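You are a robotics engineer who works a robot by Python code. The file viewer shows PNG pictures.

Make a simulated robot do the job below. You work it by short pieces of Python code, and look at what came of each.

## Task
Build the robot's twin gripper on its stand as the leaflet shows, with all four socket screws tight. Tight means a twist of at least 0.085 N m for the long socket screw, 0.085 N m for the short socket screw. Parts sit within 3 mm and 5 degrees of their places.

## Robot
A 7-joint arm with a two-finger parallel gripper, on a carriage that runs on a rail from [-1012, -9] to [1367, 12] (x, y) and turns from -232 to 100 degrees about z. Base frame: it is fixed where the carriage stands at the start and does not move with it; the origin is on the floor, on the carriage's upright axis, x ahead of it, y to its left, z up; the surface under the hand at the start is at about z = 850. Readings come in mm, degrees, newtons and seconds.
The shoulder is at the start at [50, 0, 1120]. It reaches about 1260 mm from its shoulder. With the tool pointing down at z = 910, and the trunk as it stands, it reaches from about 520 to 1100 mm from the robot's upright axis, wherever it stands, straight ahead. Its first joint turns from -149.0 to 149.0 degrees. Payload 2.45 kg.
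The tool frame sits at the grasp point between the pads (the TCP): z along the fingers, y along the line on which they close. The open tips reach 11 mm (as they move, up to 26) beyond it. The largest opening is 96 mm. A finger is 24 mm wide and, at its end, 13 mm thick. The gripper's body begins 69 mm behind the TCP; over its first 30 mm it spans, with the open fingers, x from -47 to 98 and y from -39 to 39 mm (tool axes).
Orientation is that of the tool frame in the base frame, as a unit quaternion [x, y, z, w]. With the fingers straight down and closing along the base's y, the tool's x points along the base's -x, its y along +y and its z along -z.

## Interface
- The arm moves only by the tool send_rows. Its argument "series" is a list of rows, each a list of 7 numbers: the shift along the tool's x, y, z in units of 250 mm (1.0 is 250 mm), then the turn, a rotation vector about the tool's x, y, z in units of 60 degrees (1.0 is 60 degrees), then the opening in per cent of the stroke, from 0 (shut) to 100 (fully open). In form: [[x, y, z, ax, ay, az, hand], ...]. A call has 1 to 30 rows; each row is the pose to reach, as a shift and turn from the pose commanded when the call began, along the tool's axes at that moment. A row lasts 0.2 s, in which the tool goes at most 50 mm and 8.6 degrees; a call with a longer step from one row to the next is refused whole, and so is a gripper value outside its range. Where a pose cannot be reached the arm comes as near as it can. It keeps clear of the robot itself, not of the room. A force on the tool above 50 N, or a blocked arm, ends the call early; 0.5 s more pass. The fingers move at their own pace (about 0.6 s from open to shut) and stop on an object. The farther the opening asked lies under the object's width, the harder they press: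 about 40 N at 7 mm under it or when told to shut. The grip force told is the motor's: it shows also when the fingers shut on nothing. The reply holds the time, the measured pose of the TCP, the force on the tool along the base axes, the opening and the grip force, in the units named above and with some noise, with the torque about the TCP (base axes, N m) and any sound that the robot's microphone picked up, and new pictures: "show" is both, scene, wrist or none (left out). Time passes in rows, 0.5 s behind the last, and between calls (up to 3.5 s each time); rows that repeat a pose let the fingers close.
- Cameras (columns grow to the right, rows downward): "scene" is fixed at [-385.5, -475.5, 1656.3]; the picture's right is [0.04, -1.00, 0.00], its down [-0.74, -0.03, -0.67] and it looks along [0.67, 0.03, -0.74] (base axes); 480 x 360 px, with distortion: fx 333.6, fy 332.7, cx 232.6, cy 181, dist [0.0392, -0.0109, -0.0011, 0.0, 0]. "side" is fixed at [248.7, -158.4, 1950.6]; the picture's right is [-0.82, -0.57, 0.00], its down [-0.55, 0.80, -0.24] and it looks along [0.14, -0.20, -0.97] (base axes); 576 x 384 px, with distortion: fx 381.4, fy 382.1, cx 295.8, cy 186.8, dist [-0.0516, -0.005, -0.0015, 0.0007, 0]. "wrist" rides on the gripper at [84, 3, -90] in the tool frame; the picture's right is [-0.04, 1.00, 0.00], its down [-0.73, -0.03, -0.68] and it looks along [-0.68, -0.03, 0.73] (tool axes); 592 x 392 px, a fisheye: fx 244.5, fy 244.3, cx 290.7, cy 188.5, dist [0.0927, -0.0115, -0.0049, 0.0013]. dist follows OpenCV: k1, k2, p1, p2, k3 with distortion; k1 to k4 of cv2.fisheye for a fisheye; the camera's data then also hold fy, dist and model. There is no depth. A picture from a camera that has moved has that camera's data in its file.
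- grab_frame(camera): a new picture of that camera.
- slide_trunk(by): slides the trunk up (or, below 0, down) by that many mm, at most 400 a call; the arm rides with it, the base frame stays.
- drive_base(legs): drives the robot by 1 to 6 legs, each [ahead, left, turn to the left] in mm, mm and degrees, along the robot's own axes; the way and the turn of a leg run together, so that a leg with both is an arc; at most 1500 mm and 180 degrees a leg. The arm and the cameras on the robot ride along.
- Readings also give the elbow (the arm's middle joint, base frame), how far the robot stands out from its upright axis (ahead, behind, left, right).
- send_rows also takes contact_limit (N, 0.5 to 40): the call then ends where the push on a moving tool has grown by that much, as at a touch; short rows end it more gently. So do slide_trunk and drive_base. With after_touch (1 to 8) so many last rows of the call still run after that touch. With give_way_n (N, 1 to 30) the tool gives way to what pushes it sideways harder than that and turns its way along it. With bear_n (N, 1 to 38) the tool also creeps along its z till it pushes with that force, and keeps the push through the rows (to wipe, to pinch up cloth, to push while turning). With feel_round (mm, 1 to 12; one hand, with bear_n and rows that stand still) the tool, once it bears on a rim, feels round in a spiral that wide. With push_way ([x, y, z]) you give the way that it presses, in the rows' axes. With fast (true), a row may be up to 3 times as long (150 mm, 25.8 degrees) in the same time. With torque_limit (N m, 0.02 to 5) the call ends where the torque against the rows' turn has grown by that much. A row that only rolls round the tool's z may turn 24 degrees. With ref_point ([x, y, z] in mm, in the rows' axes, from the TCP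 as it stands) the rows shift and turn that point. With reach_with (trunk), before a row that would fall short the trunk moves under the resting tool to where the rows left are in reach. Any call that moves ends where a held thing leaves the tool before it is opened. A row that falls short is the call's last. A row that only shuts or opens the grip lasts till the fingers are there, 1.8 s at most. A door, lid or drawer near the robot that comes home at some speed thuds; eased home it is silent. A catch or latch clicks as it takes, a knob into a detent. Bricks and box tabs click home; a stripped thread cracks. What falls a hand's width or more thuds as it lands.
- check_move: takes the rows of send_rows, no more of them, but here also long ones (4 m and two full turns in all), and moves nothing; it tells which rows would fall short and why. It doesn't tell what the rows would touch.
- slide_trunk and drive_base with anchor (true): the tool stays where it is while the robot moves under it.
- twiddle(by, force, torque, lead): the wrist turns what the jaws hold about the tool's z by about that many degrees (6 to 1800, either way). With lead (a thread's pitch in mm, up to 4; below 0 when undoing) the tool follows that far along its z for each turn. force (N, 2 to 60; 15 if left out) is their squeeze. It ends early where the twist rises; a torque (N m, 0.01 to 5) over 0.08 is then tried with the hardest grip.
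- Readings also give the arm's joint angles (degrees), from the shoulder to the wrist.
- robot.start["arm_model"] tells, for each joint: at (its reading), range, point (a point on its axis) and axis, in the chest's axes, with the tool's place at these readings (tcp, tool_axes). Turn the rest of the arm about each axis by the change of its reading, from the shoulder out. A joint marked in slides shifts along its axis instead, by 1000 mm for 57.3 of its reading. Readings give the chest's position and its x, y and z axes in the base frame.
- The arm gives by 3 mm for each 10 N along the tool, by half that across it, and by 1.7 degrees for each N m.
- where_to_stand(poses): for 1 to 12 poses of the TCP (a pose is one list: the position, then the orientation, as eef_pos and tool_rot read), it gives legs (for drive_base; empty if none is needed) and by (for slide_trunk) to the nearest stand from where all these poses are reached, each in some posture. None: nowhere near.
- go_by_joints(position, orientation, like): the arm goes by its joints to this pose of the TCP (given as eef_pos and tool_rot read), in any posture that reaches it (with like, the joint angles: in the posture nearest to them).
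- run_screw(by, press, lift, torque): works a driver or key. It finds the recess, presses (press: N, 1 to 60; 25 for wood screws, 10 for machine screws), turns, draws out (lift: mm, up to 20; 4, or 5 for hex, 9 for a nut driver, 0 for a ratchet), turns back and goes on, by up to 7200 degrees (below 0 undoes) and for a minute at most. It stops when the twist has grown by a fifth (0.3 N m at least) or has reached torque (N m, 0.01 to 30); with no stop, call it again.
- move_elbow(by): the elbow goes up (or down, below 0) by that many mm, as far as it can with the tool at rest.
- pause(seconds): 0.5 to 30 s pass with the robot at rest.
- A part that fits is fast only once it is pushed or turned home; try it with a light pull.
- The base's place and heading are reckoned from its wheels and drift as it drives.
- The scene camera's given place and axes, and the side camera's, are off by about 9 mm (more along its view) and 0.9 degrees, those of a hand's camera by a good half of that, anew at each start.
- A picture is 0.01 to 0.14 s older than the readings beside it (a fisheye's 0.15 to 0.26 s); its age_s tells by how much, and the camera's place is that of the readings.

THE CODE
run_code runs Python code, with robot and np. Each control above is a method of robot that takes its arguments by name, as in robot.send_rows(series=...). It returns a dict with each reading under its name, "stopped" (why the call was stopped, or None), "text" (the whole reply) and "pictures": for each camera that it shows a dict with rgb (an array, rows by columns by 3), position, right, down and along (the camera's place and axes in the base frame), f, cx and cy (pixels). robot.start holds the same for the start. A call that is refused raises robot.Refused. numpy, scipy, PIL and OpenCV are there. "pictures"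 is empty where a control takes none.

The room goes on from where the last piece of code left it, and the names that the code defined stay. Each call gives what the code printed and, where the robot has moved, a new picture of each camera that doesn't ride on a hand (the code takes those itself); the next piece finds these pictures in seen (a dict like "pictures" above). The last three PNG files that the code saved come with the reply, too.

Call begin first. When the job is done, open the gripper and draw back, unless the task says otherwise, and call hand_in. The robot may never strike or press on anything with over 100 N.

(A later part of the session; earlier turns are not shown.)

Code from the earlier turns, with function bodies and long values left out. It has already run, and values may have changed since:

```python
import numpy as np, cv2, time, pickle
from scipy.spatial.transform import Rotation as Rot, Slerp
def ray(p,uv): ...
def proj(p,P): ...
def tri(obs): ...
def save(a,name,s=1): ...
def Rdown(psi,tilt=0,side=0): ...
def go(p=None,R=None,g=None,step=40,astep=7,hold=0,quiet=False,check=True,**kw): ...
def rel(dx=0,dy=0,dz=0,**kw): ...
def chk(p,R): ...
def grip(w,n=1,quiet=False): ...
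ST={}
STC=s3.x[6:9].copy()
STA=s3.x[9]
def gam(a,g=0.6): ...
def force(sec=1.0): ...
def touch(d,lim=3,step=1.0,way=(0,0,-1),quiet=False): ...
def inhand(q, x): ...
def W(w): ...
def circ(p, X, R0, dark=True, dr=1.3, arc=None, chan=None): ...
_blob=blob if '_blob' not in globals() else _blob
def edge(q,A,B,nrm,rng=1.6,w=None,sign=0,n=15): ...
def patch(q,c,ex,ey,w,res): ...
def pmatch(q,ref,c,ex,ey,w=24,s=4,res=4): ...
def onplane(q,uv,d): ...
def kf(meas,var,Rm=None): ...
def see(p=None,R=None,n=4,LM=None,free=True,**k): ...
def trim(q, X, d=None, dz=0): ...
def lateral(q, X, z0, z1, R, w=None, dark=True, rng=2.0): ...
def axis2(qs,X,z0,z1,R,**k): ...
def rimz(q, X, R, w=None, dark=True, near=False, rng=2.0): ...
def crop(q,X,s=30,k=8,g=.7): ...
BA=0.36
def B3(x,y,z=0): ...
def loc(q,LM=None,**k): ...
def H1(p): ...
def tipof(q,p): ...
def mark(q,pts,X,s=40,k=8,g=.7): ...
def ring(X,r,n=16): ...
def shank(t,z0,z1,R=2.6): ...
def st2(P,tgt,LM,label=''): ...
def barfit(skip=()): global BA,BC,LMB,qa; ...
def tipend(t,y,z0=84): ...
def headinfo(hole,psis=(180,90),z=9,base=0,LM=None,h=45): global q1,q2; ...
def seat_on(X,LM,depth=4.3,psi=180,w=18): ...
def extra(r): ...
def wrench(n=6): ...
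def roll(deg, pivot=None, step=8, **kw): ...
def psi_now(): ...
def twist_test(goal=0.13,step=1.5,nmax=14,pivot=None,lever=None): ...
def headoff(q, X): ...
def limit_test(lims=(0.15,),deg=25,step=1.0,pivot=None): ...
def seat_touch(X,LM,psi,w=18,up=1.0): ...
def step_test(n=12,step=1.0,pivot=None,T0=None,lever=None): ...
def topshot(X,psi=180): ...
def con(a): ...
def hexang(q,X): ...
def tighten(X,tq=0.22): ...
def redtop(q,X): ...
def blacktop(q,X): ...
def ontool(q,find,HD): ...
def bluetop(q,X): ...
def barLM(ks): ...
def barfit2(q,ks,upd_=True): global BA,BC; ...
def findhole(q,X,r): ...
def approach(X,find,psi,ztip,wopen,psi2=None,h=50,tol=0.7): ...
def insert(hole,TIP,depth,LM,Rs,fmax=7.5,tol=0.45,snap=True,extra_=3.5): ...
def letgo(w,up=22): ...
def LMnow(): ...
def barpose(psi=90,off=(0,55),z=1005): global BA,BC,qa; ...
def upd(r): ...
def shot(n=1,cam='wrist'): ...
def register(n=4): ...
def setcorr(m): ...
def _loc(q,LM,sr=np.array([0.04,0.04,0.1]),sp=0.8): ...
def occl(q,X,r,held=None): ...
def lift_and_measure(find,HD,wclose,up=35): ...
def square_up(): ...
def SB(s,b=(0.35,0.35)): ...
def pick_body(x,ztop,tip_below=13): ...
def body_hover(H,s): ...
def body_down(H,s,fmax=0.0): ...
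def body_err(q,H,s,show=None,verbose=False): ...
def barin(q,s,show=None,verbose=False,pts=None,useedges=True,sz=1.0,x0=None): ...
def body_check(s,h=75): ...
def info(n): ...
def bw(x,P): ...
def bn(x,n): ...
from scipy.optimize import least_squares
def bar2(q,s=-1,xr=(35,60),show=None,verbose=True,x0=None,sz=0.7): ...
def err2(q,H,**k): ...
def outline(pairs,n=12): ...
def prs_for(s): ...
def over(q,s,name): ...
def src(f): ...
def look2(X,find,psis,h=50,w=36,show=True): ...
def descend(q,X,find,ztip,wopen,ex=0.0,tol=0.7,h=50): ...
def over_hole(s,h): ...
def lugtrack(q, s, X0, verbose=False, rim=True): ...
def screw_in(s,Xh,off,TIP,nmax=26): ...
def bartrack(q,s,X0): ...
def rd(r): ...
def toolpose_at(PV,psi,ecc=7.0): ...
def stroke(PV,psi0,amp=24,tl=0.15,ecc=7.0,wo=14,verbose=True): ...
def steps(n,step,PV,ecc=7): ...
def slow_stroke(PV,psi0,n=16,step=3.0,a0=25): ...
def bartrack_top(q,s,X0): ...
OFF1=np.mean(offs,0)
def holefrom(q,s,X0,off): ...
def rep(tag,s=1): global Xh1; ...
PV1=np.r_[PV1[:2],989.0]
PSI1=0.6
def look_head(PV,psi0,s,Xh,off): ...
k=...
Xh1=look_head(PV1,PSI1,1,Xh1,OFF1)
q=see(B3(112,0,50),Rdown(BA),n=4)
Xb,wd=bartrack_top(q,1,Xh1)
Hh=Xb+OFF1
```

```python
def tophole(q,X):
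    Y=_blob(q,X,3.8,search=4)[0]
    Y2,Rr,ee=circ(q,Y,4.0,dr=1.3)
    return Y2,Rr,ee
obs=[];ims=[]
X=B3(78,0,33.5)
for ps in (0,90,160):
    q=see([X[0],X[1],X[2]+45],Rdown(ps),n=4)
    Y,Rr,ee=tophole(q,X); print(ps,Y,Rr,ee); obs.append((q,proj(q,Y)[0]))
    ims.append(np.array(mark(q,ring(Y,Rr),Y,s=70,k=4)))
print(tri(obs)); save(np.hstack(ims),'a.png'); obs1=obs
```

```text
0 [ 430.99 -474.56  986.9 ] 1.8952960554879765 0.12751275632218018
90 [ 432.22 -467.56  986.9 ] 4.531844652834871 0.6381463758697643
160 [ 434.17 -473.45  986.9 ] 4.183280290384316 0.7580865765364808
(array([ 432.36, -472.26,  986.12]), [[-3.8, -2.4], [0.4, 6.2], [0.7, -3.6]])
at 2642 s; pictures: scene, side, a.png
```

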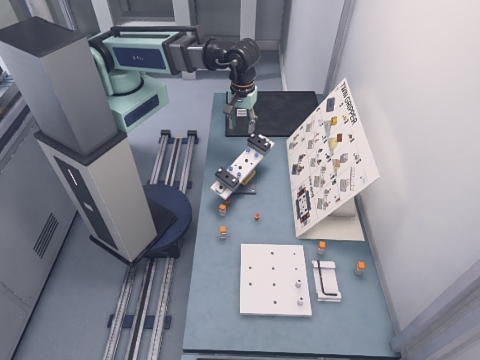

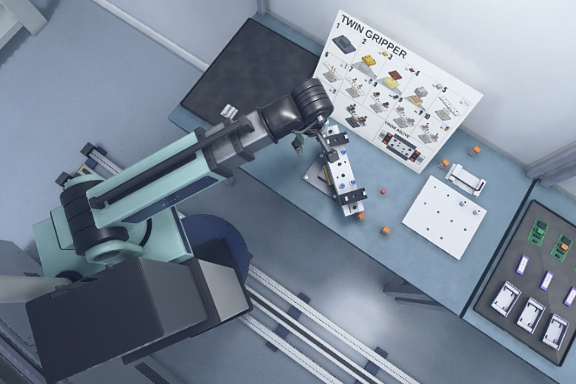

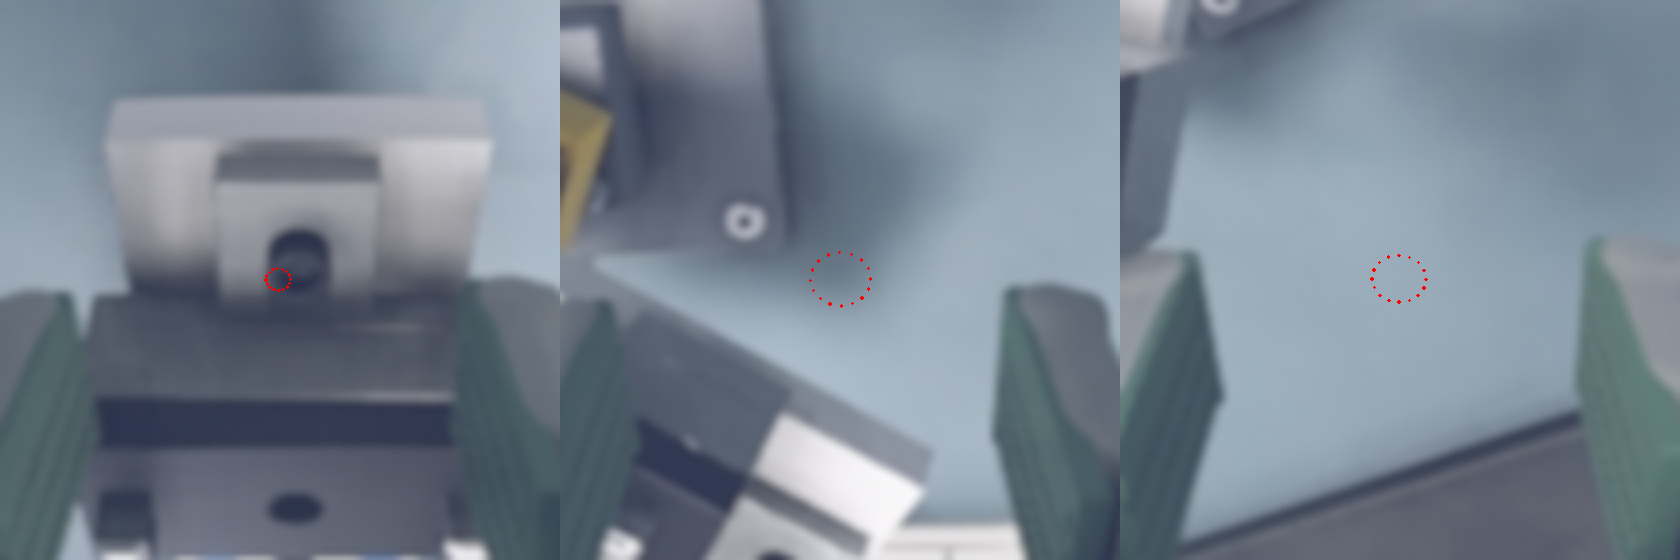

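```python
print(ST['heard'][-3:], ST['r']['text'][:300])
rel(dz=70,step=15)
for k in ('scene','side'):
    g=robot.grab_frame(camera=k)
    im=g['pictures'][k]['rgb'] if 'pictures' in g else g['rgb']
    if k=='scene': a=im[120:220,195:290]
    else: b=im[110:230,290:390]
save(a,'a.png',9); save(b,'b.png',8)
go([352,-440,1120],Rdown(90),g=W(80),quiet=True)
q=see([352,-450,1080],Rdown(90),n=4); save(gam(q['rgb']),'c.png',2)
```

```text
['heard: snap', 'heard: snap', 'heard: snap'] time: 2641.9
eef_pos: [428.8, -472.2, 1028.4]
tool_rot: [0.177, 0.984, -0.001, 0.001]
wrist_force: [-0.1, 0.1, -0.6]
mean force: [-0.09, -0.09, -0.41]
wrist_torque: [0.01, 0.02, 0.01]
grip_width: 49.5
grasp_force: 0.1
joint angles: [89.7, 103.5, 2.3, 2.3, 0.2, -103.4, -100.1]
elbow: [474.9, -387.2, 
t2644 pos [428.8, -473.0, 1098.6] psi 159.6 z [0.002, -0.002] F [0.3, 0.4, 0.7] T [0.01, 0.03, 0.0] w 49.5 0.0 | []
at 2649 s; pictures: scene, side, a.png, b.png, c.png
```

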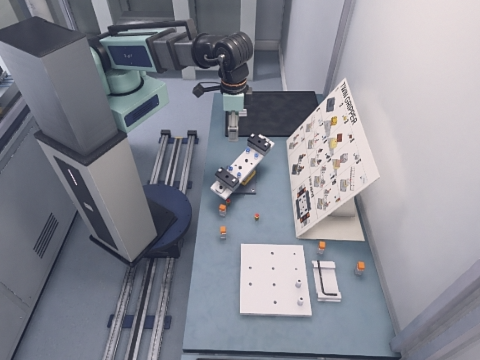

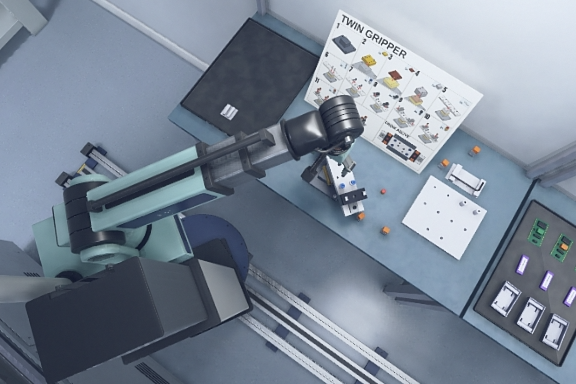

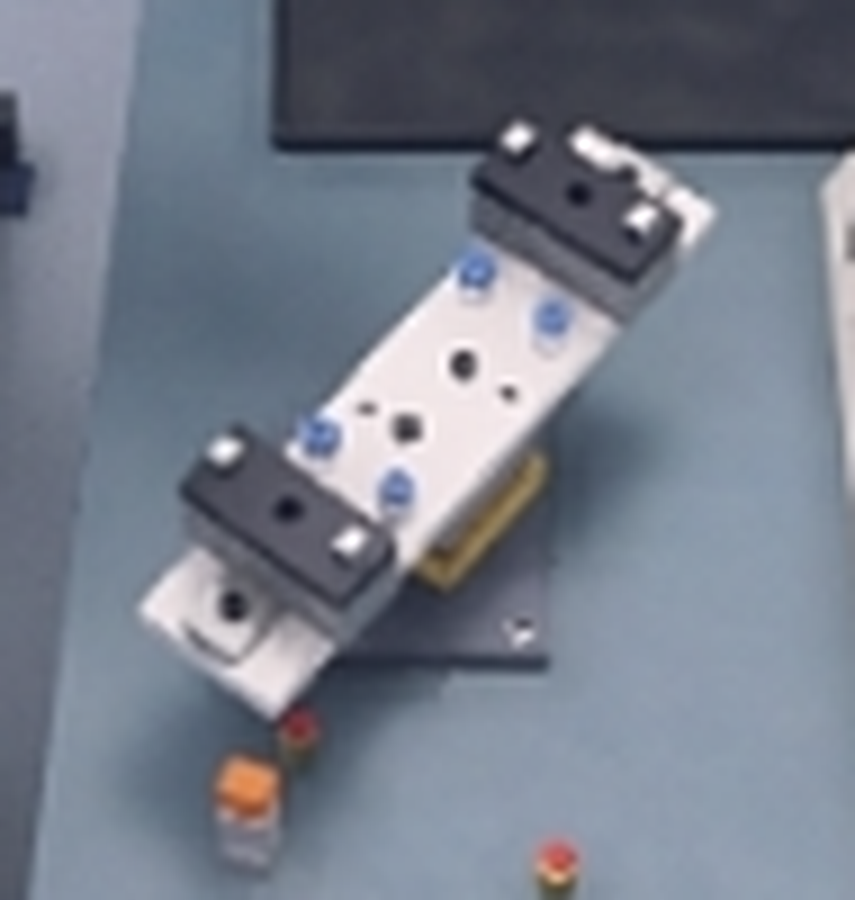

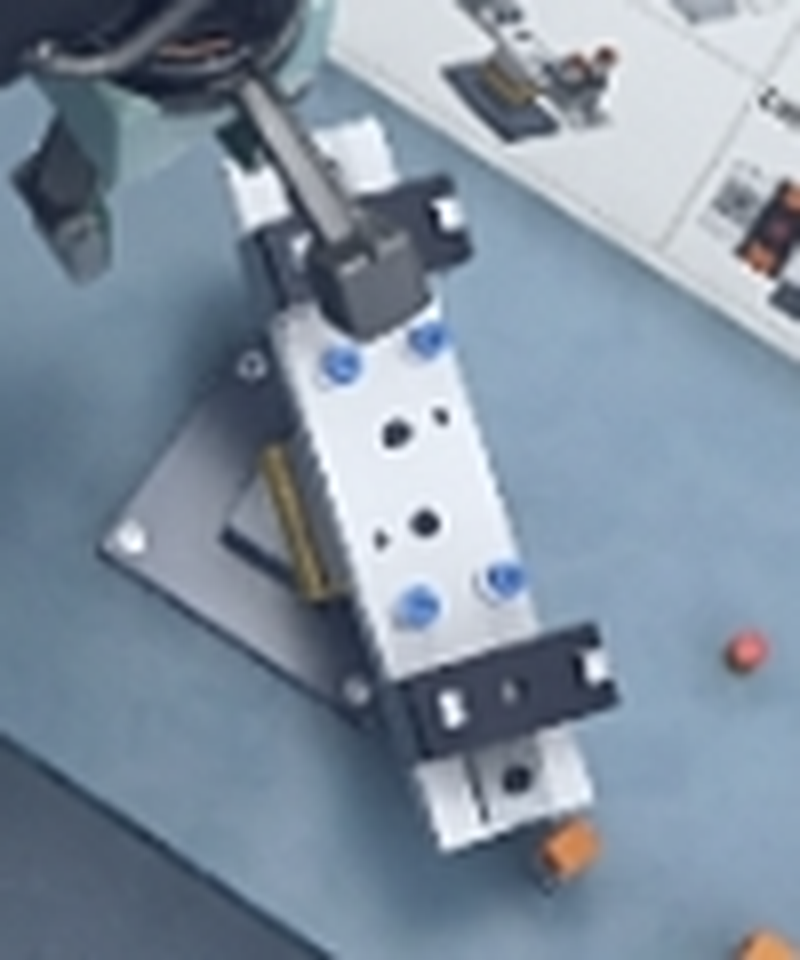

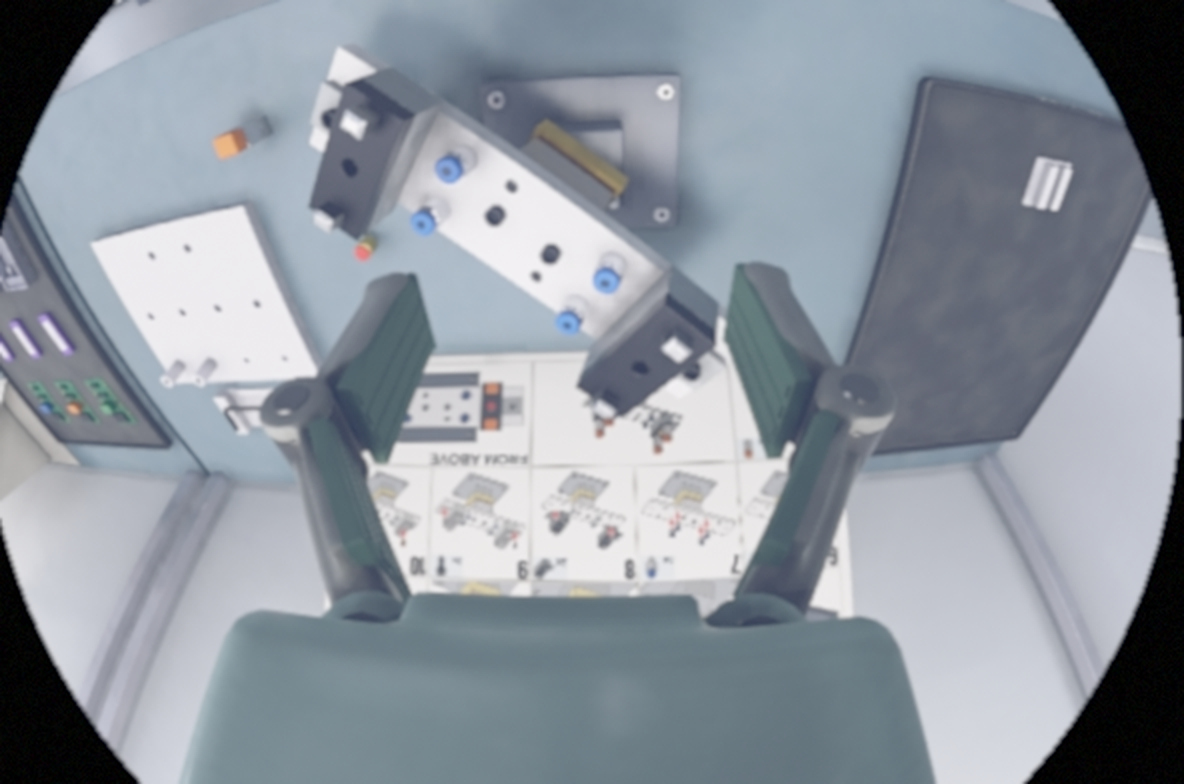

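```python
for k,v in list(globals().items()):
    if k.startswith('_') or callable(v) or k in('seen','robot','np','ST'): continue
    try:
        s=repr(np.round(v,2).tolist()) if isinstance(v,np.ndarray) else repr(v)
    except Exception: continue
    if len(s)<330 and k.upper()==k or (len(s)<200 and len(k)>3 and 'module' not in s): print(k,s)
qs=[q]
for p_,ps in (([300,-490,1080],150),([390,-500,1085],30)):
    go([ST['p'][0],ST['p'][1],1100],quiet=True)
    qs.append(see(p_,Rdown(ps),n=4))
save(gam(qs[1]['rgb']),'a.png',2); save(gam(qs[2]['rgb']),'b.png',2)
```

```text
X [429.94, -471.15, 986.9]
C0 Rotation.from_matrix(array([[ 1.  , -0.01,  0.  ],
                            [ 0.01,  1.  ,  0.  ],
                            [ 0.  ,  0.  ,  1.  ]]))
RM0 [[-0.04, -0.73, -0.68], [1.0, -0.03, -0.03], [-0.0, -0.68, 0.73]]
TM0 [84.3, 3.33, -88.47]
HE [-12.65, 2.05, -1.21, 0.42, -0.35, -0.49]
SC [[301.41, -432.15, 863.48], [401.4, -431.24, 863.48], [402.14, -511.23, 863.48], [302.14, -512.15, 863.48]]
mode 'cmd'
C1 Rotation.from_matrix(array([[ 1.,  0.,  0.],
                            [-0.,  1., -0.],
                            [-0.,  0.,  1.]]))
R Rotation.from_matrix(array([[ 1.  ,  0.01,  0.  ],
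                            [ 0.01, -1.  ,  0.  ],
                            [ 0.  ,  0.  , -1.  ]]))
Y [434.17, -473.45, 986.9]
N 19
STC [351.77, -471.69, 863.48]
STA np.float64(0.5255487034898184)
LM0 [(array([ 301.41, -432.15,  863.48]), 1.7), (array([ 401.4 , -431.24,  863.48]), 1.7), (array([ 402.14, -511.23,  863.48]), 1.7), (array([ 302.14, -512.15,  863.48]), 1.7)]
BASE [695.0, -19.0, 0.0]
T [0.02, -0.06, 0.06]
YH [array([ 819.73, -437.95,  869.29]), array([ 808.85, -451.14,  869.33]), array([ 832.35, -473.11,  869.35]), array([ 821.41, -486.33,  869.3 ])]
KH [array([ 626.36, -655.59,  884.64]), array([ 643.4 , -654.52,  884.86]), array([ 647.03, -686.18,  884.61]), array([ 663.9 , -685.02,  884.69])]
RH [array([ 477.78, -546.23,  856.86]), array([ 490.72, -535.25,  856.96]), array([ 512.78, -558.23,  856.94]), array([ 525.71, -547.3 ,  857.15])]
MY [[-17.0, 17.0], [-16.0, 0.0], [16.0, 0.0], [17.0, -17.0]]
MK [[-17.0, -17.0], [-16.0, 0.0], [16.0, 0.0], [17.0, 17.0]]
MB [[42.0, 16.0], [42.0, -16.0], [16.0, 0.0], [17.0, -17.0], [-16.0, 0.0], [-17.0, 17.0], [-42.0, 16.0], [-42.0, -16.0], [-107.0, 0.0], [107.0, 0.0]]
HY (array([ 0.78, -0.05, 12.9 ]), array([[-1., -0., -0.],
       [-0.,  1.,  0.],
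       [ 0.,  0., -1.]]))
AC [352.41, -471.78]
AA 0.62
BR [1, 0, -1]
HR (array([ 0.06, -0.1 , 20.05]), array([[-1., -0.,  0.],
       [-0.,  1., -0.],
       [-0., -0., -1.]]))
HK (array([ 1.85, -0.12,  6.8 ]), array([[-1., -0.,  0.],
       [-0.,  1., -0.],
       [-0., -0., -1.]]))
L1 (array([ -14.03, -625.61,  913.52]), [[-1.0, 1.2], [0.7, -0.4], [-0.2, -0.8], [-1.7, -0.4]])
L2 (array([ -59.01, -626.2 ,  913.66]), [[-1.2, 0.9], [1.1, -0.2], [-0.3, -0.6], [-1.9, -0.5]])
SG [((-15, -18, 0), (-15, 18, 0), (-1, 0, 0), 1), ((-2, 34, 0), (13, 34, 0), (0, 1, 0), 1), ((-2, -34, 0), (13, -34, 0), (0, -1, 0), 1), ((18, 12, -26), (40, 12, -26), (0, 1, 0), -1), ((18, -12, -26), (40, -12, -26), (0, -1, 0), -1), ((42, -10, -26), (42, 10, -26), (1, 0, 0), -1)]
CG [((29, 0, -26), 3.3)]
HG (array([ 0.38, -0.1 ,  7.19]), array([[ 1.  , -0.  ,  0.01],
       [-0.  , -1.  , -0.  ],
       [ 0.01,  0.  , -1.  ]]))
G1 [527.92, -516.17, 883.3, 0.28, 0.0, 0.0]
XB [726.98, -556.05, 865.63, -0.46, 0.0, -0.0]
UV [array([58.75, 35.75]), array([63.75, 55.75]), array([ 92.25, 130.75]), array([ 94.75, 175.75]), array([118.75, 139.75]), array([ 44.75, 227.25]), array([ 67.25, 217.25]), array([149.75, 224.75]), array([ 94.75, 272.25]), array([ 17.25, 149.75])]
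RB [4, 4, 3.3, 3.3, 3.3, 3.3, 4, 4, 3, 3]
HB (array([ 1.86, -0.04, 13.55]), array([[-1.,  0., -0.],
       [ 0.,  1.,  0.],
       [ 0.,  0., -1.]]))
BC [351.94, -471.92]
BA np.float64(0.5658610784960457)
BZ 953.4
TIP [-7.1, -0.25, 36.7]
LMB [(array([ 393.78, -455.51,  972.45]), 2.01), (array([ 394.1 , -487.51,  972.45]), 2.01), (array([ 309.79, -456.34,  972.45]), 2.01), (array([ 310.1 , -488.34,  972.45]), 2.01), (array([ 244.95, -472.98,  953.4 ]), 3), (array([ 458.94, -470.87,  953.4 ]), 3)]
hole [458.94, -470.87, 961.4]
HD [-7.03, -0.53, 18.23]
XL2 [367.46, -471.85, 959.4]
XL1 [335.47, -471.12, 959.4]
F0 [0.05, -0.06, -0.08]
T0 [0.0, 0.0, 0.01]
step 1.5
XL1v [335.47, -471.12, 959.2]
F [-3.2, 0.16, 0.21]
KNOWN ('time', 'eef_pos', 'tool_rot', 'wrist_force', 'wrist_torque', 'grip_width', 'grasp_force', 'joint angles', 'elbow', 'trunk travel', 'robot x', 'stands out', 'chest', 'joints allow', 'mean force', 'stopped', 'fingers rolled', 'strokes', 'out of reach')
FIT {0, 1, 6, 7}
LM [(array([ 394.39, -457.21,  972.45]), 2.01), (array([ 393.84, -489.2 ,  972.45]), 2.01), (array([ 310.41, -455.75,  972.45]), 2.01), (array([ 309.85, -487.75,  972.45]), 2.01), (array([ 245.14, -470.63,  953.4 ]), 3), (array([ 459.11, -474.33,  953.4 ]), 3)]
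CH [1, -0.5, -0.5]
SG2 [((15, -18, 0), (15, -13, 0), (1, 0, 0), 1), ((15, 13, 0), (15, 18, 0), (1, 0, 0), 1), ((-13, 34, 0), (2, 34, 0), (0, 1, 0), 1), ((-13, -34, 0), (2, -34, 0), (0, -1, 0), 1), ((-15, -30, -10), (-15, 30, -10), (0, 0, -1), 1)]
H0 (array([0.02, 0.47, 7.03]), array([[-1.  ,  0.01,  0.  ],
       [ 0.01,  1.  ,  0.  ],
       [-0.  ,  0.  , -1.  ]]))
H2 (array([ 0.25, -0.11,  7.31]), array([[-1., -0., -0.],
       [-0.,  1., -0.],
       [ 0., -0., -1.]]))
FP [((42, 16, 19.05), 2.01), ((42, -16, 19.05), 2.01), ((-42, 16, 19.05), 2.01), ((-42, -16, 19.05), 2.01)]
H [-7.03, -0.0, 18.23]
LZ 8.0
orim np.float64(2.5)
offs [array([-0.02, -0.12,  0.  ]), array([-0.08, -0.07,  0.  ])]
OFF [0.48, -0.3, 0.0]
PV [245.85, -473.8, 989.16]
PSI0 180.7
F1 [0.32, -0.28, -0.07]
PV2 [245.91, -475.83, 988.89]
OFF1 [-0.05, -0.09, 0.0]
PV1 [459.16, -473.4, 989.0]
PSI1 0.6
at 2658 s; pictures: scene, side, a.png, b.png
```

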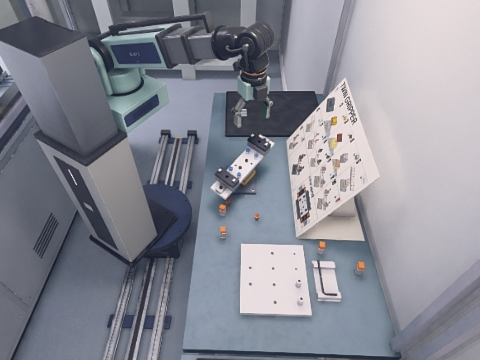

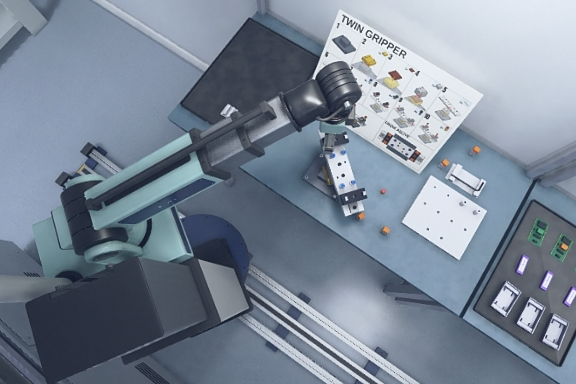

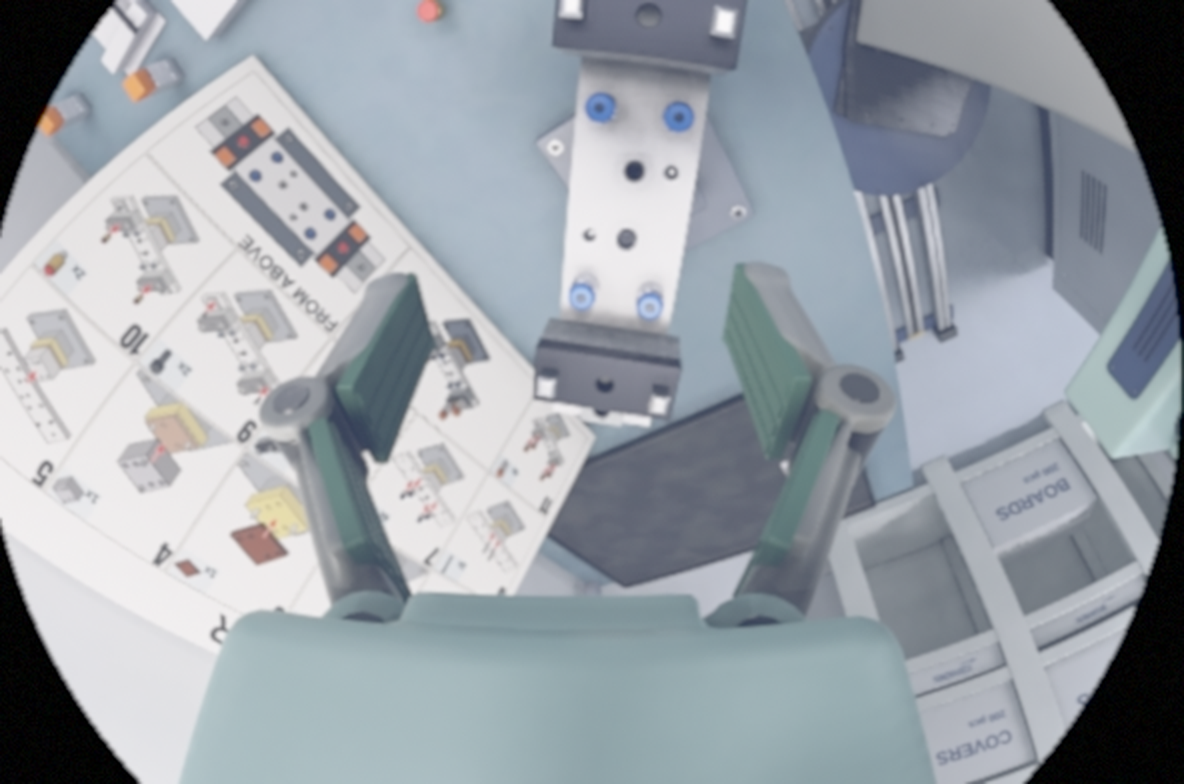

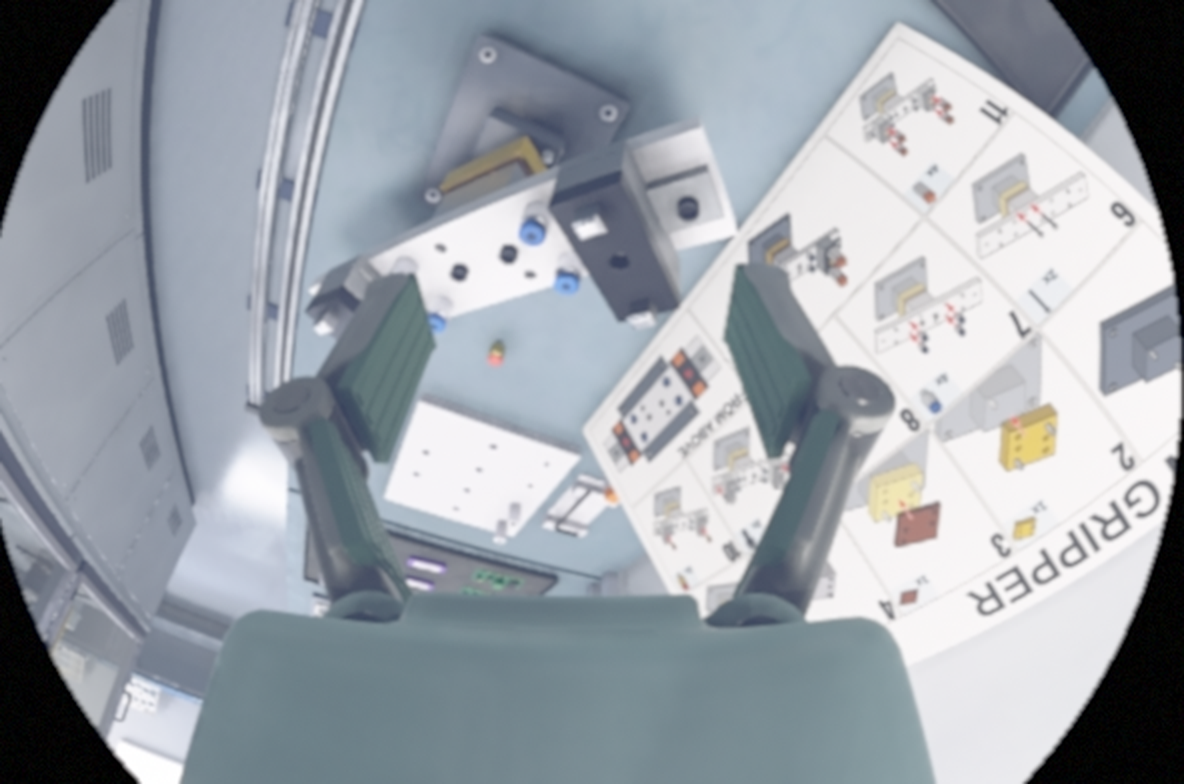

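```python
pts={ # bar-frame point: pixel (2x picture) in views 0,1,2
 (-42,16,19.05):[(449,171),(679,118),None],
 (-42,-16,19.05):[(423,223),(599,108),(437,323)],
 (42,16,19.05):[(606,282),(649,307),(532,233)],
 (42,-16,19.05):[(568,324),(581,298),(567,283)],
 (-17,17,0):[(511,186),(671,172),(440,247)],
 (17,-17,0):[(536,276),(589,235),(530,274)],
}
def A6(x,P): return x[:3]+(Rot.from_rotvec(np.radians([x[4],x[5],0]))*Rot.from_euler('z',x[3],degrees=True)).apply(np.array(P,float))
def fitA(obsl,x0):
    def res(x): return np.concatenate([np.ravel(proj(q_,A6(x,P))-uv) for q_,P,uv in obsl])
    s=least_squares(res,x0,loss='cauchy'); return s.x,s.fun.reshape(-1,2)
ol=[(qs[i],P,np.array(u)/2-0.25) for P,us in pts.items() for i,u in enumerate(us) if u]
xa,rs=fitA(ol,np.array([338,-480,953.4,-40,0,0.])); print(xa,np.abs(rs).max())
ol2=[]
for q_,P,uv in ol:
    Xp=A6(xa,P)
    try:
        Y=bluetop(q_,Xp)[0] if P[2]>0 else None
    except Exception: Y=None
    if Y is not None and np.linalg.norm(Y-Xp)<3: ol2.append((q_,P,proj(q_,Y)[0]))
    else: ol2.append((q_,P,uv))
xa,rs=fitA(ol2,xa); print(xa,rs.round(1).tolist())
print('hole(-17,17)',A6(xa,(-17,17,0)),'pin',np.array(STC[:2])+Rot.from_euler('z',STA,degrees=True).apply([-17,17,0])[:2])
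print('hole(17,-17)',A6(xa,(17,-17,0)),'pin',np.array(STC[:2])+Rot.from_euler('z',STA,degrees=True).apply([17,-17,0])[:2])
save(crop(qs[2],np.array([360,-475,895]),50,9),'a.png')
```

```text
[ 324.46 -480.08  953.13  -36.18    0.11  -13.32] 1.2979931304456613
[ 324.06 -479.73  954.19  -36.18    0.49  -13.69] [[0.2, 0.1], [0.1, -1.0], [0.3, 0.1], [0.2, -0.8], [0.4, 0.4], [0.5, 0.1], [0.4, -0.4], [0.5, 0.5], [0.5, 0.0], [0.4, -0.4], [0.5, 0.4], [0.4, 0.1], [0.3, -0.2], [0.3, 0.6], [0.3, 0.1], [0.3, -0.5], [0.0, 0.5]]
hole(-17,17) [ 320.45 -455.97  953.52] pin [ 334.62 -454.85]
hole(17,-17) [ 327.66 -503.49  954.86] pin [ 368.93 -488.54]
at 2658 s; pictures: a.png
```

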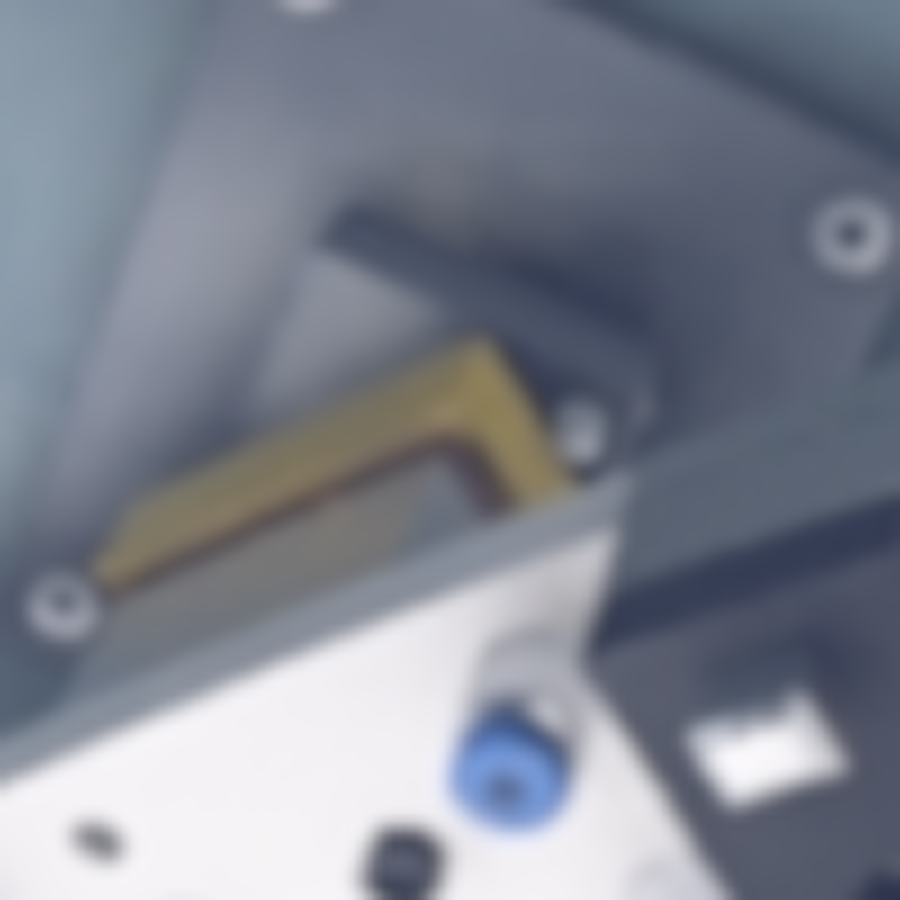

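```python
def RA(x): return Rot.from_rotvec(np.radians([x[4],x[5],0]))*Rot.from_euler('z',x[3],degrees=True)
Rg=RA(xa)*Rdown(180)
print(Rg.as_matrix().round(3))
print(chk(A6(xa,(0,0,10)),Rg)); 
go([ST['p'][0],ST['p'][1],1110],quiet=True)
go(np.r_[A6(xa,(0,0,150))[:2],1110],Rg,g=W(78),quiet=True)
q=see(A6(xa,(0,0,85)),Rg,n=4)
FPs=[(a,b,19.05) for a in(42,-42) for b in(16,-16)]
def obsA(q,x,Ps=FPs):
    o=[]
    for P in Ps:
        Xp=A6(x,P); uv=proj(q,Xp)[0]
        if not(12<uv[1]<290): continue
        try: Y=bluetop(q,Xp)[0]
        except Exception: continue
        if np.linalg.norm(Y-Xp)<4: o.append((q,P,proj(q,Y)[0]))
    return o
o=obsA(q,xa); print([(P,(proj(q,A6(xa,P))[0]-uv).round(1)) for _,P,uv in o])
xa2,rs=fitA(ol2+o,xa); print(xa2)
Pm=np.vstack([np.linspace(A6(xa2,(-60,sy*28,0)),A6(xa2,(60,sy*28,0)),13) for sy in(1,-1)]+[A6(xa2,P)[None] for P in FPs])
save(mark(q,Pm,A6(xa2,(0,0,0)),s=110,k=4),'a.png')
```

```text
[[-0.79  0.57  0.24]
 [ 0.59  0.81  0.01]
 [-0.19  0.15 -0.97]]
every row is in reach
t2664 pos [289.7, -481.2, 1106.7] psi 140.4 z [0.223, -0.018] F [0.1, -0.6, -0.2] T [-0.01, 0.0, -0.01] w 77.6 0.1 | ['out of reach, approached as far as the arm can: row 21 (row 21: joint 6 at its end (1 is at the shoulder); short by 4.0 mm and 3.0 degrees)']
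[((42, 16, 19.05), array([-0.1,  0.9])), ((42, -16, 19.05), array([-0.2,  1.1]))]
[ 323.97 -479.72  953.95  -36.18    0.5   -13.52]
at 2665 s; pictures: scene, side, a.png
```

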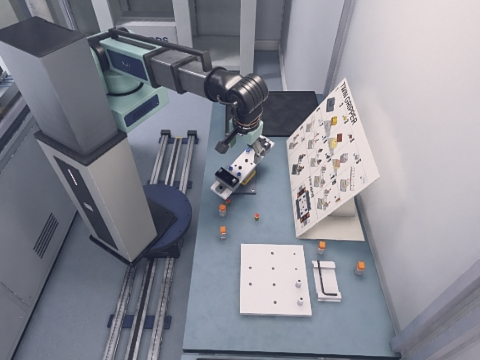

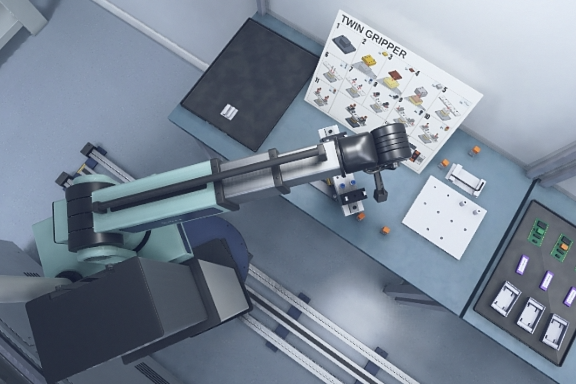

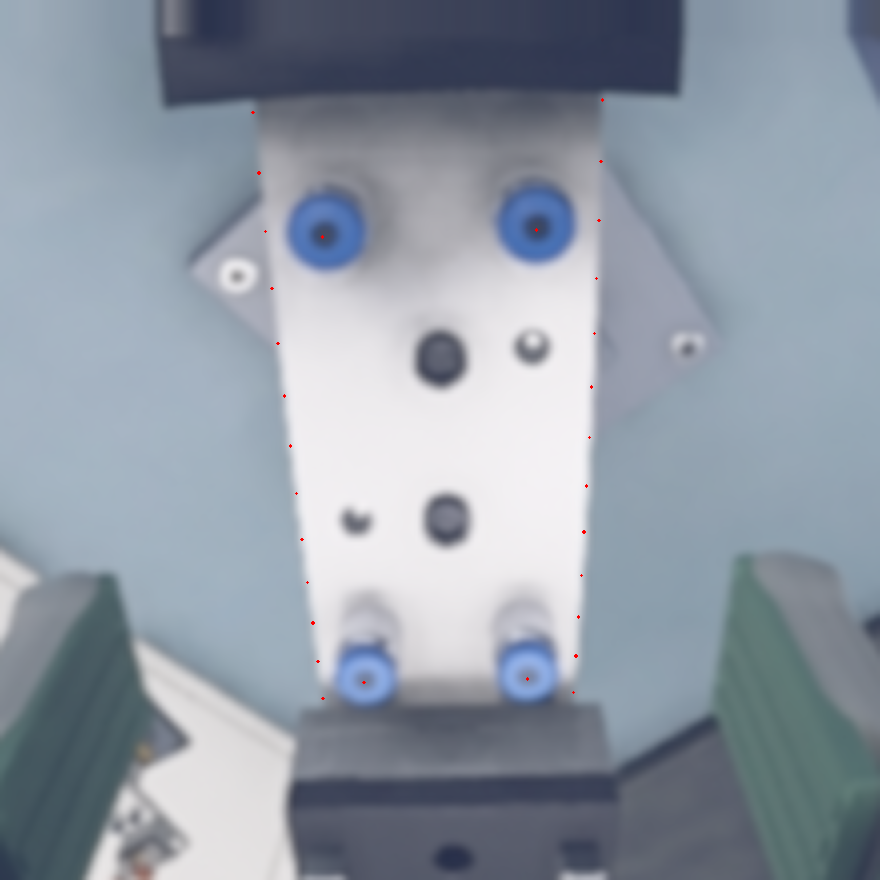

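```python
xa=xa2; Rg=RA(xa)*Rdown(180)
def relA(q,x):
    # translation-only refit of the assembly in this picture (lateral), returns TCP in the bar frame
    o=obsA(q,x); E=[]
    Rm=RA(x)
    oy=[edge(q,A6(x,(-25,sy*28,0)),A6(x,(25,sy*28,0)),Rm.apply([0,sy,0]),rng=3,sign=-1,n=15)[0] for sy in(1,-1)]
    dy=(oy[0]-oy[1])/2
    ds=[]
    for _,P,uv in o:
        C=q['position']; d=np.ravel(ray(q,uv)); n=Rm.apply([0,0,1]); t=((A6(x,P)-C)@n)/(d@n)
        ds.append(Rm.inv().apply(C+t*d-A6(x,P)))
    ds=np.mean(ds,0) if ds else np.zeros(3)
    t=Rm.inv().apply(q['tp']-x[:3])-[ds[0],dy,0]
    return t,56+sum(oy),ds,dy
q=see(A6(xa,(0,0,45)),Rg,n=3); t,wd,ds,dy=relA(q,xa); print(t,wd,ds,dy,ST['r']['joint angles'])
go(ST['p']-RA(xa).apply([t[0],t[1],0]),hold=1,quiet=True)
q=see(n=3); t,wd,ds,dy=relA(q,xa); print(t,wd)
hit=touch(t[2]-10,2.0,1.5,way=tuple(RA(xa).apply([0,0,-1])))
q=see(n=3); t,wd,ds,dy=relA(q,xa); print(hit,t,wd,ds,dy)
save(gam(q['rgb']),'a.png',2)
```

```text
[ 1.54 -1.24 45.35] 56.34999999999998 [-0.63  0.3  -0.  ] 0.4249999999999985 [102.1, 97.9, 5.2, 5.2, 10.0, -107.6, -94.8]
[-1.49  0.46 45.51] 56.199999999999974
t2673 pos [318.4, -476.3, 965.2] psi 143.3 z [0.236, 0.013] F [-0.1, -0.6, 0.2] T [-0.02, 0.0, 0.01] w 77.6 0.1 | []
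False [-2.72  1.79 12.2 ] 56.199999999999974 [-1.08 -0.44 -0.  ] -0.09999999999999964
at 2673 s; pictures: scene, side, a.png
```

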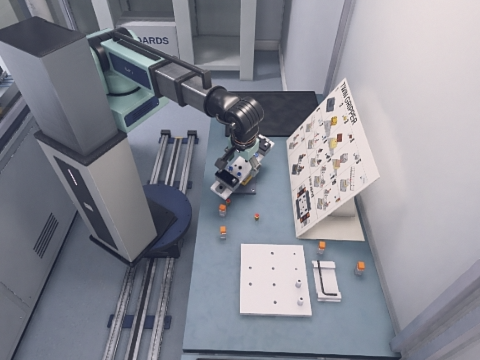

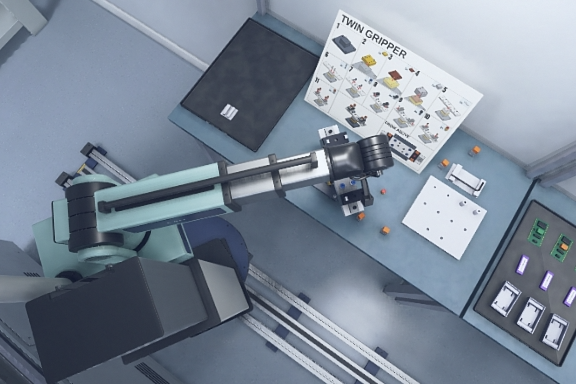

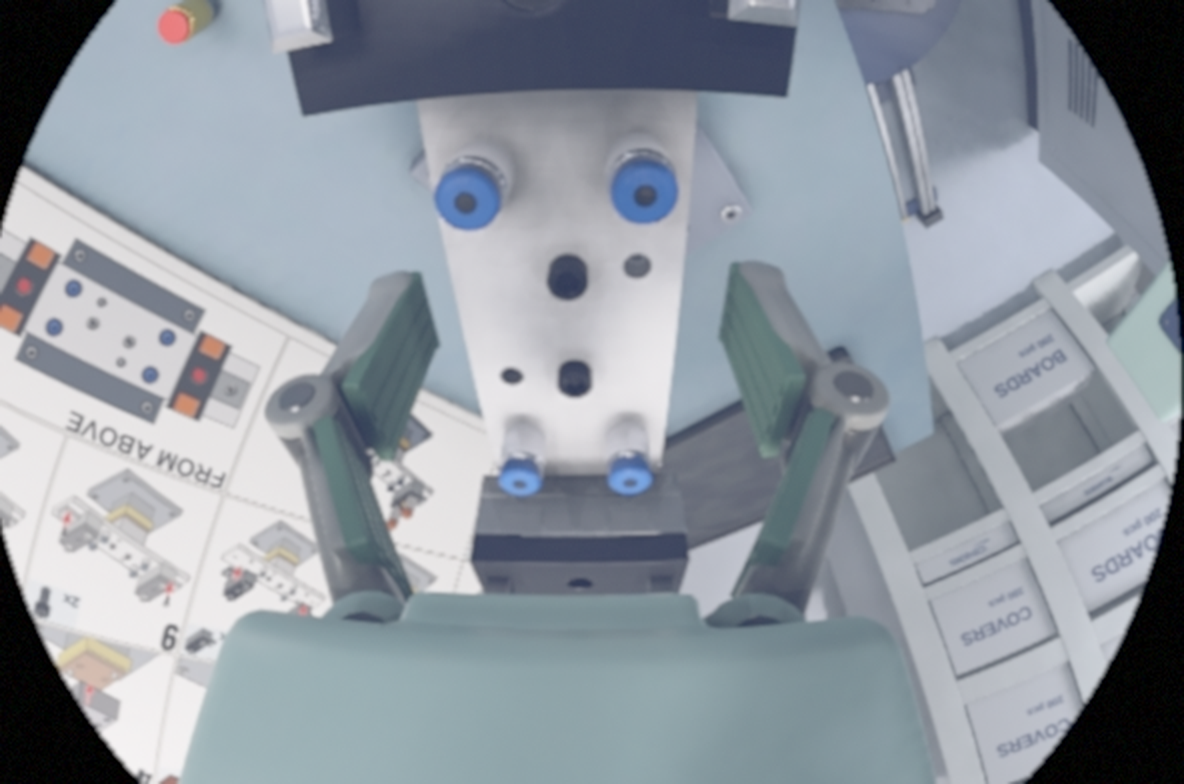

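```python
def fitA1(q,x0,verbose=True,sig=(3,3,3,3,1.0,1.0)):
    x=np.array(x0,float)
    for it in range(2):
        Rm=RA(x); o=[]
        for P in FPs:
            Xp=A6(x,P)
            try: Y=bluetop(q,Xp)[0]
            except Exception: continue
            if np.linalg.norm(Y-Xp)<4: o.append((P,proj(q,Y)[0]))
        E=[]
        for sy in(1,-1):
            for xa_,xb_ in((-30,-15),(15,40)):
                Aw,Bw=A6(x,(xa_,sy*28,0)),A6(x,(xb_,sy*28,0)); nw=Rm.apply([0,sy,0])
                e_=edge(q,Aw,Bw,nw,rng=3 if it==0 else 1.5,sign=-1,n=5)
                if e_[1]<0.3: E+=[(sy,np.ravel(ray(q,proj(q,Aw+(Bw-Aw)*t+nw*oo)))) for t,oo in zip((0,1),e_[2][[0,-1]])]
        def res(y):
            r=[]; Ry=RA(y); n=Ry.apply([0,0,1]); C=q['position']
            for P,uv in o: r+=list(np.ravel(proj(q,A6(y,P))-uv)/0.25)
            for sy,d in E:
                t=((y[:3]-C)@n)/(d@n); r.append((Ry.inv().apply(C+t*d-y[:3])[1]-sy*28.1)/0.3)
            return np.r_[r,(y-x0)/np.array(sig)]
        s=least_squares(res,x,loss='cauchy',f_scale=2); x=s.x
    if verbose: print('A',x.round(2),'n',len(o),len(E),'rms %.2f'%np.sqrt(np.mean(s.fun[:-6]**2)))
    return x
for i in range(5):
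    xq=fitA1(q,xa); t=RA(xq).inv().apply(q['tp']-xq[:3])
    dR=(RA(xq)*Rdown(180)*Rot.from_matrix(q['Rt']).inv()).as_rotvec(degrees=True)
    print('tcp in bar',t,'rot err',dR)
    if abs(t[1])<0.5 and abs(t[0])<1.2 and abs(t[2]-8.5)<1.2: break
    go(ST['p']-RA(xq).apply(t-[0,0,8.5]),hold=1,quiet=True,step=2)
    q=see(n=3)
print(force(1.0))
```

```text
A [ 322.93 -479.21  953.74  -36.44    0.81  -13.66] n 3 8 rms 0.79
tcp in bar [-2.67  1.96 12.15] rot err [ 0.2  -0.01 -0.52]
A [ 322.63 -479.14  954.74  -36.28    0.89  -14.12] n 2 8 rms 0.88
tcp in bar [ 1.58 -0.03  7.15] rot err [ 0.24 -0.41 -0.32]
A [ 323.69 -479.24  954.43  -36.33    0.25  -13.71] n 3 8 rms 0.87
tcp in bar [-0.72 -0.27  8.9 ] rot err [-0.3   0.01 -0.52]
[-0.05 -0.11 -0.17]
at 2678 s; pictures: scene, side
```

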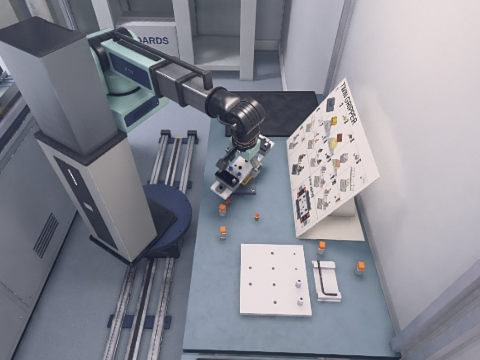

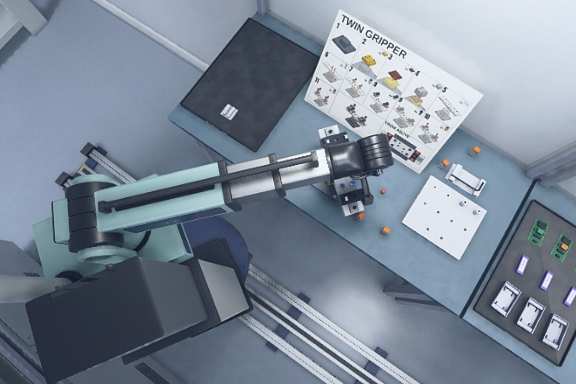

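```python
go(g=W(62),hold=2,quiet=True); print(ST['r']['grip_width'],force(0.5))
go(g=W(57),hold=2,quiet=True); print(ST['r']['grip_width'],ST['r']['grasp_force'],force(0.5))
grip(46,3); print(wrench(6))
q=see(n=4,free=False); xq=fitA1(q,xa); HA=inhand(q,xq); print(HA[0],Rot.from_matrix(HA[1]).as_euler('xyz',degrees=True))
save(gam(q['rgb']),'a.png',2)
```

```text
61.5 [ 0.28 -0.02  0.45]
57.0 0.1 [ 0.02 -0.08 -0.04]
t2682 pos [320.7, -478.4, 963.0] psi 143.0 z [0.237, 0.01] F [0.0, 0.9, 1.4] T [0.06, -0.04, -0.03] w 56.1 38.5 | ['mean force: [0.45, 0.66, 0.22]']
(array([0.45, 0.86, 0.94]), array([ 0.03, -0.04, -0.07]))
A [ 323.38 -479.43  954.44  -36.72    0.6   -13.85] n 2 8 rms 0.74
[-0.59 -0.2   8.9 ] [-179.9     0.18 -179.45]
at 2686 s; pictures: scene, side, a.png
```

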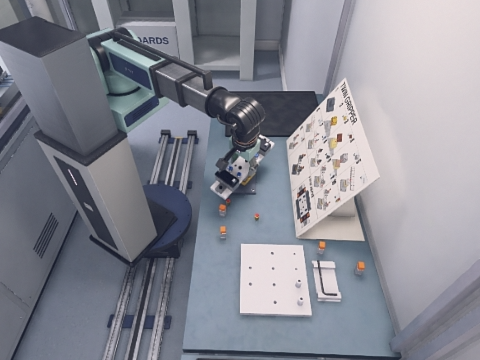

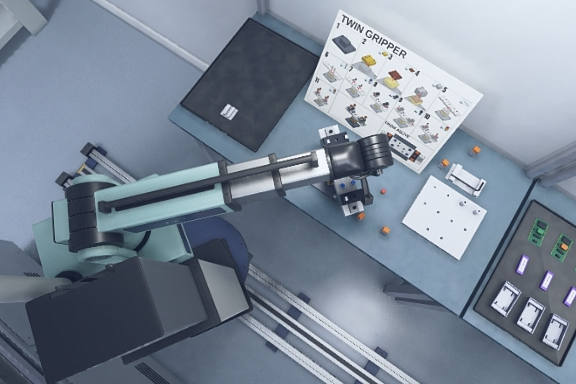

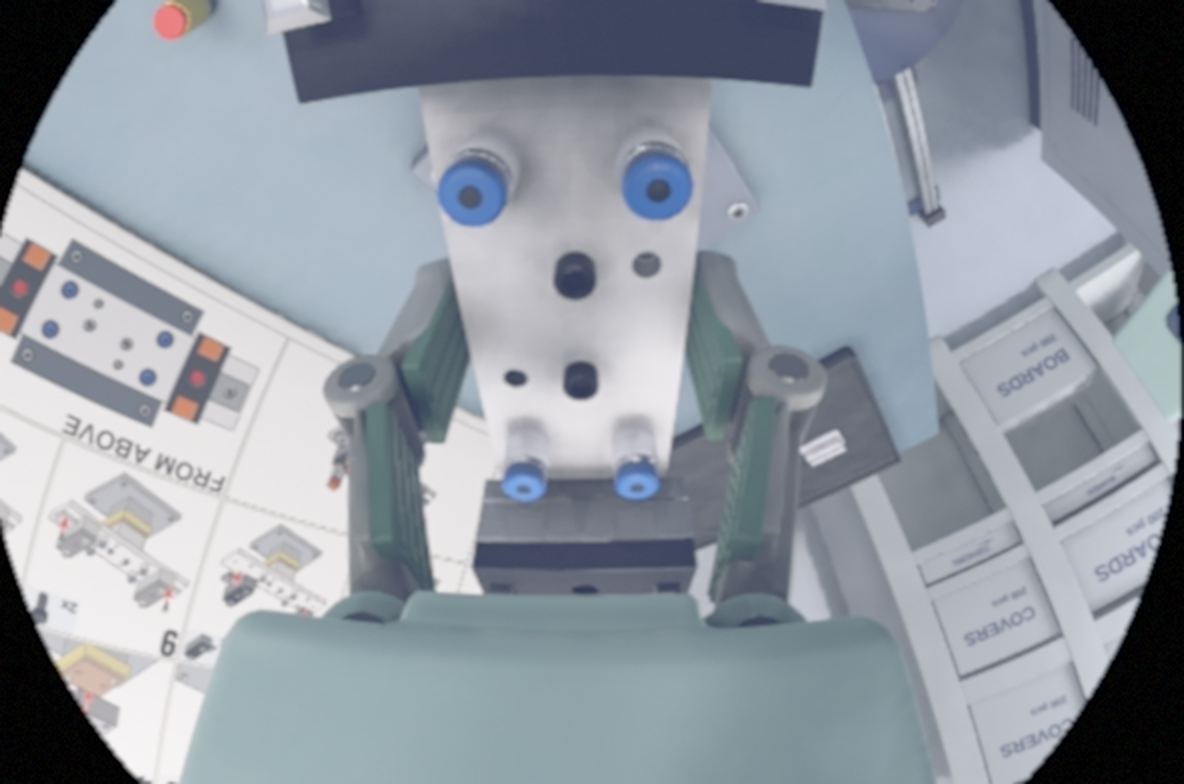

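```python
for i in range(9):
    rel(dz=1.5,quiet=True,hold=1); F,Tq=wrench(3)
    print(ST['p'].round(1),ST['mp'],F.round(1),Tq.round(2),ST['r']['grip_width'])
    if F[2]<-18 or np.hypot(*F[:2])>6: break
q=see(n=4,free=False); xq=fitA1(q,np.r_[xq[:2],xq[2]+ST['mp'][2]-963,xq[3:]]); H_=inhand(q,xq); print(H_[0],Rot.from_matrix(H_[1]).as_euler('xyz',degrees=True))
```

```text
[ 320.6 -479.1  964.4] [ 321.2  -478.59  963.  ] [ 0.3  0.6 -3.3] [ 0.03 -0.   -0.05] 56.1
[ 320.6 -479.1  965.9] [ 321.3  -479.09  963.2 ] [ 0.1  2.9 -8.9] [0.14 0.06 0.02] 56.1
[ 320.6 -479.1  967.4] [ 322.01 -480.68  963.2 ] [  1.1   3.3 -10.4] [ 0.23 -0.01  0.03] 56.1
[ 320.6 -479.1  968.9] [ 321.9  -480.18  965.  ] [ -0.8   1.9 -10. ] [0.11 0.09 0.04] 56.1
[ 320.6 -479.1  970.4] [ 321.1  -479.99  966.2 ] [ -0.7   0.9 -10.2] [0.09 0.1  0.03] 56.1
[ 320.6 -479.1  971.9] [ 321.01 -480.29  967.4 ] [ -2.2   1.2 -10.3] [0.09 0.21 0.09] 56.1
[ 320.6 -479.1  973.4] [ 321.7  -479.98  969.5 ] [-1.3  0.9 -9.9] [0.08 0.13 0.04] 56.1
[ 320.6 -479.1  974.9] [ 321.81 -480.38  971.2 ] [  0.1   0.  -10.4] [ 0.    0.06 -0.01] 56.1
[ 320.6 -479.1  976.4] [ 321.61 -481.38  971.3 ] [ -0.    0.2 -10.5] [-0.    0.07 -0.01] 56.1
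A [ 324.53 -481.49  962.87  -36.43    0.33  -13.44] n 2 8 rms 1.09
[-0.9  -0.14  9.  ] [ 179.77    0.17 -179.66]
at 2705 s; pictures: scene, side
```

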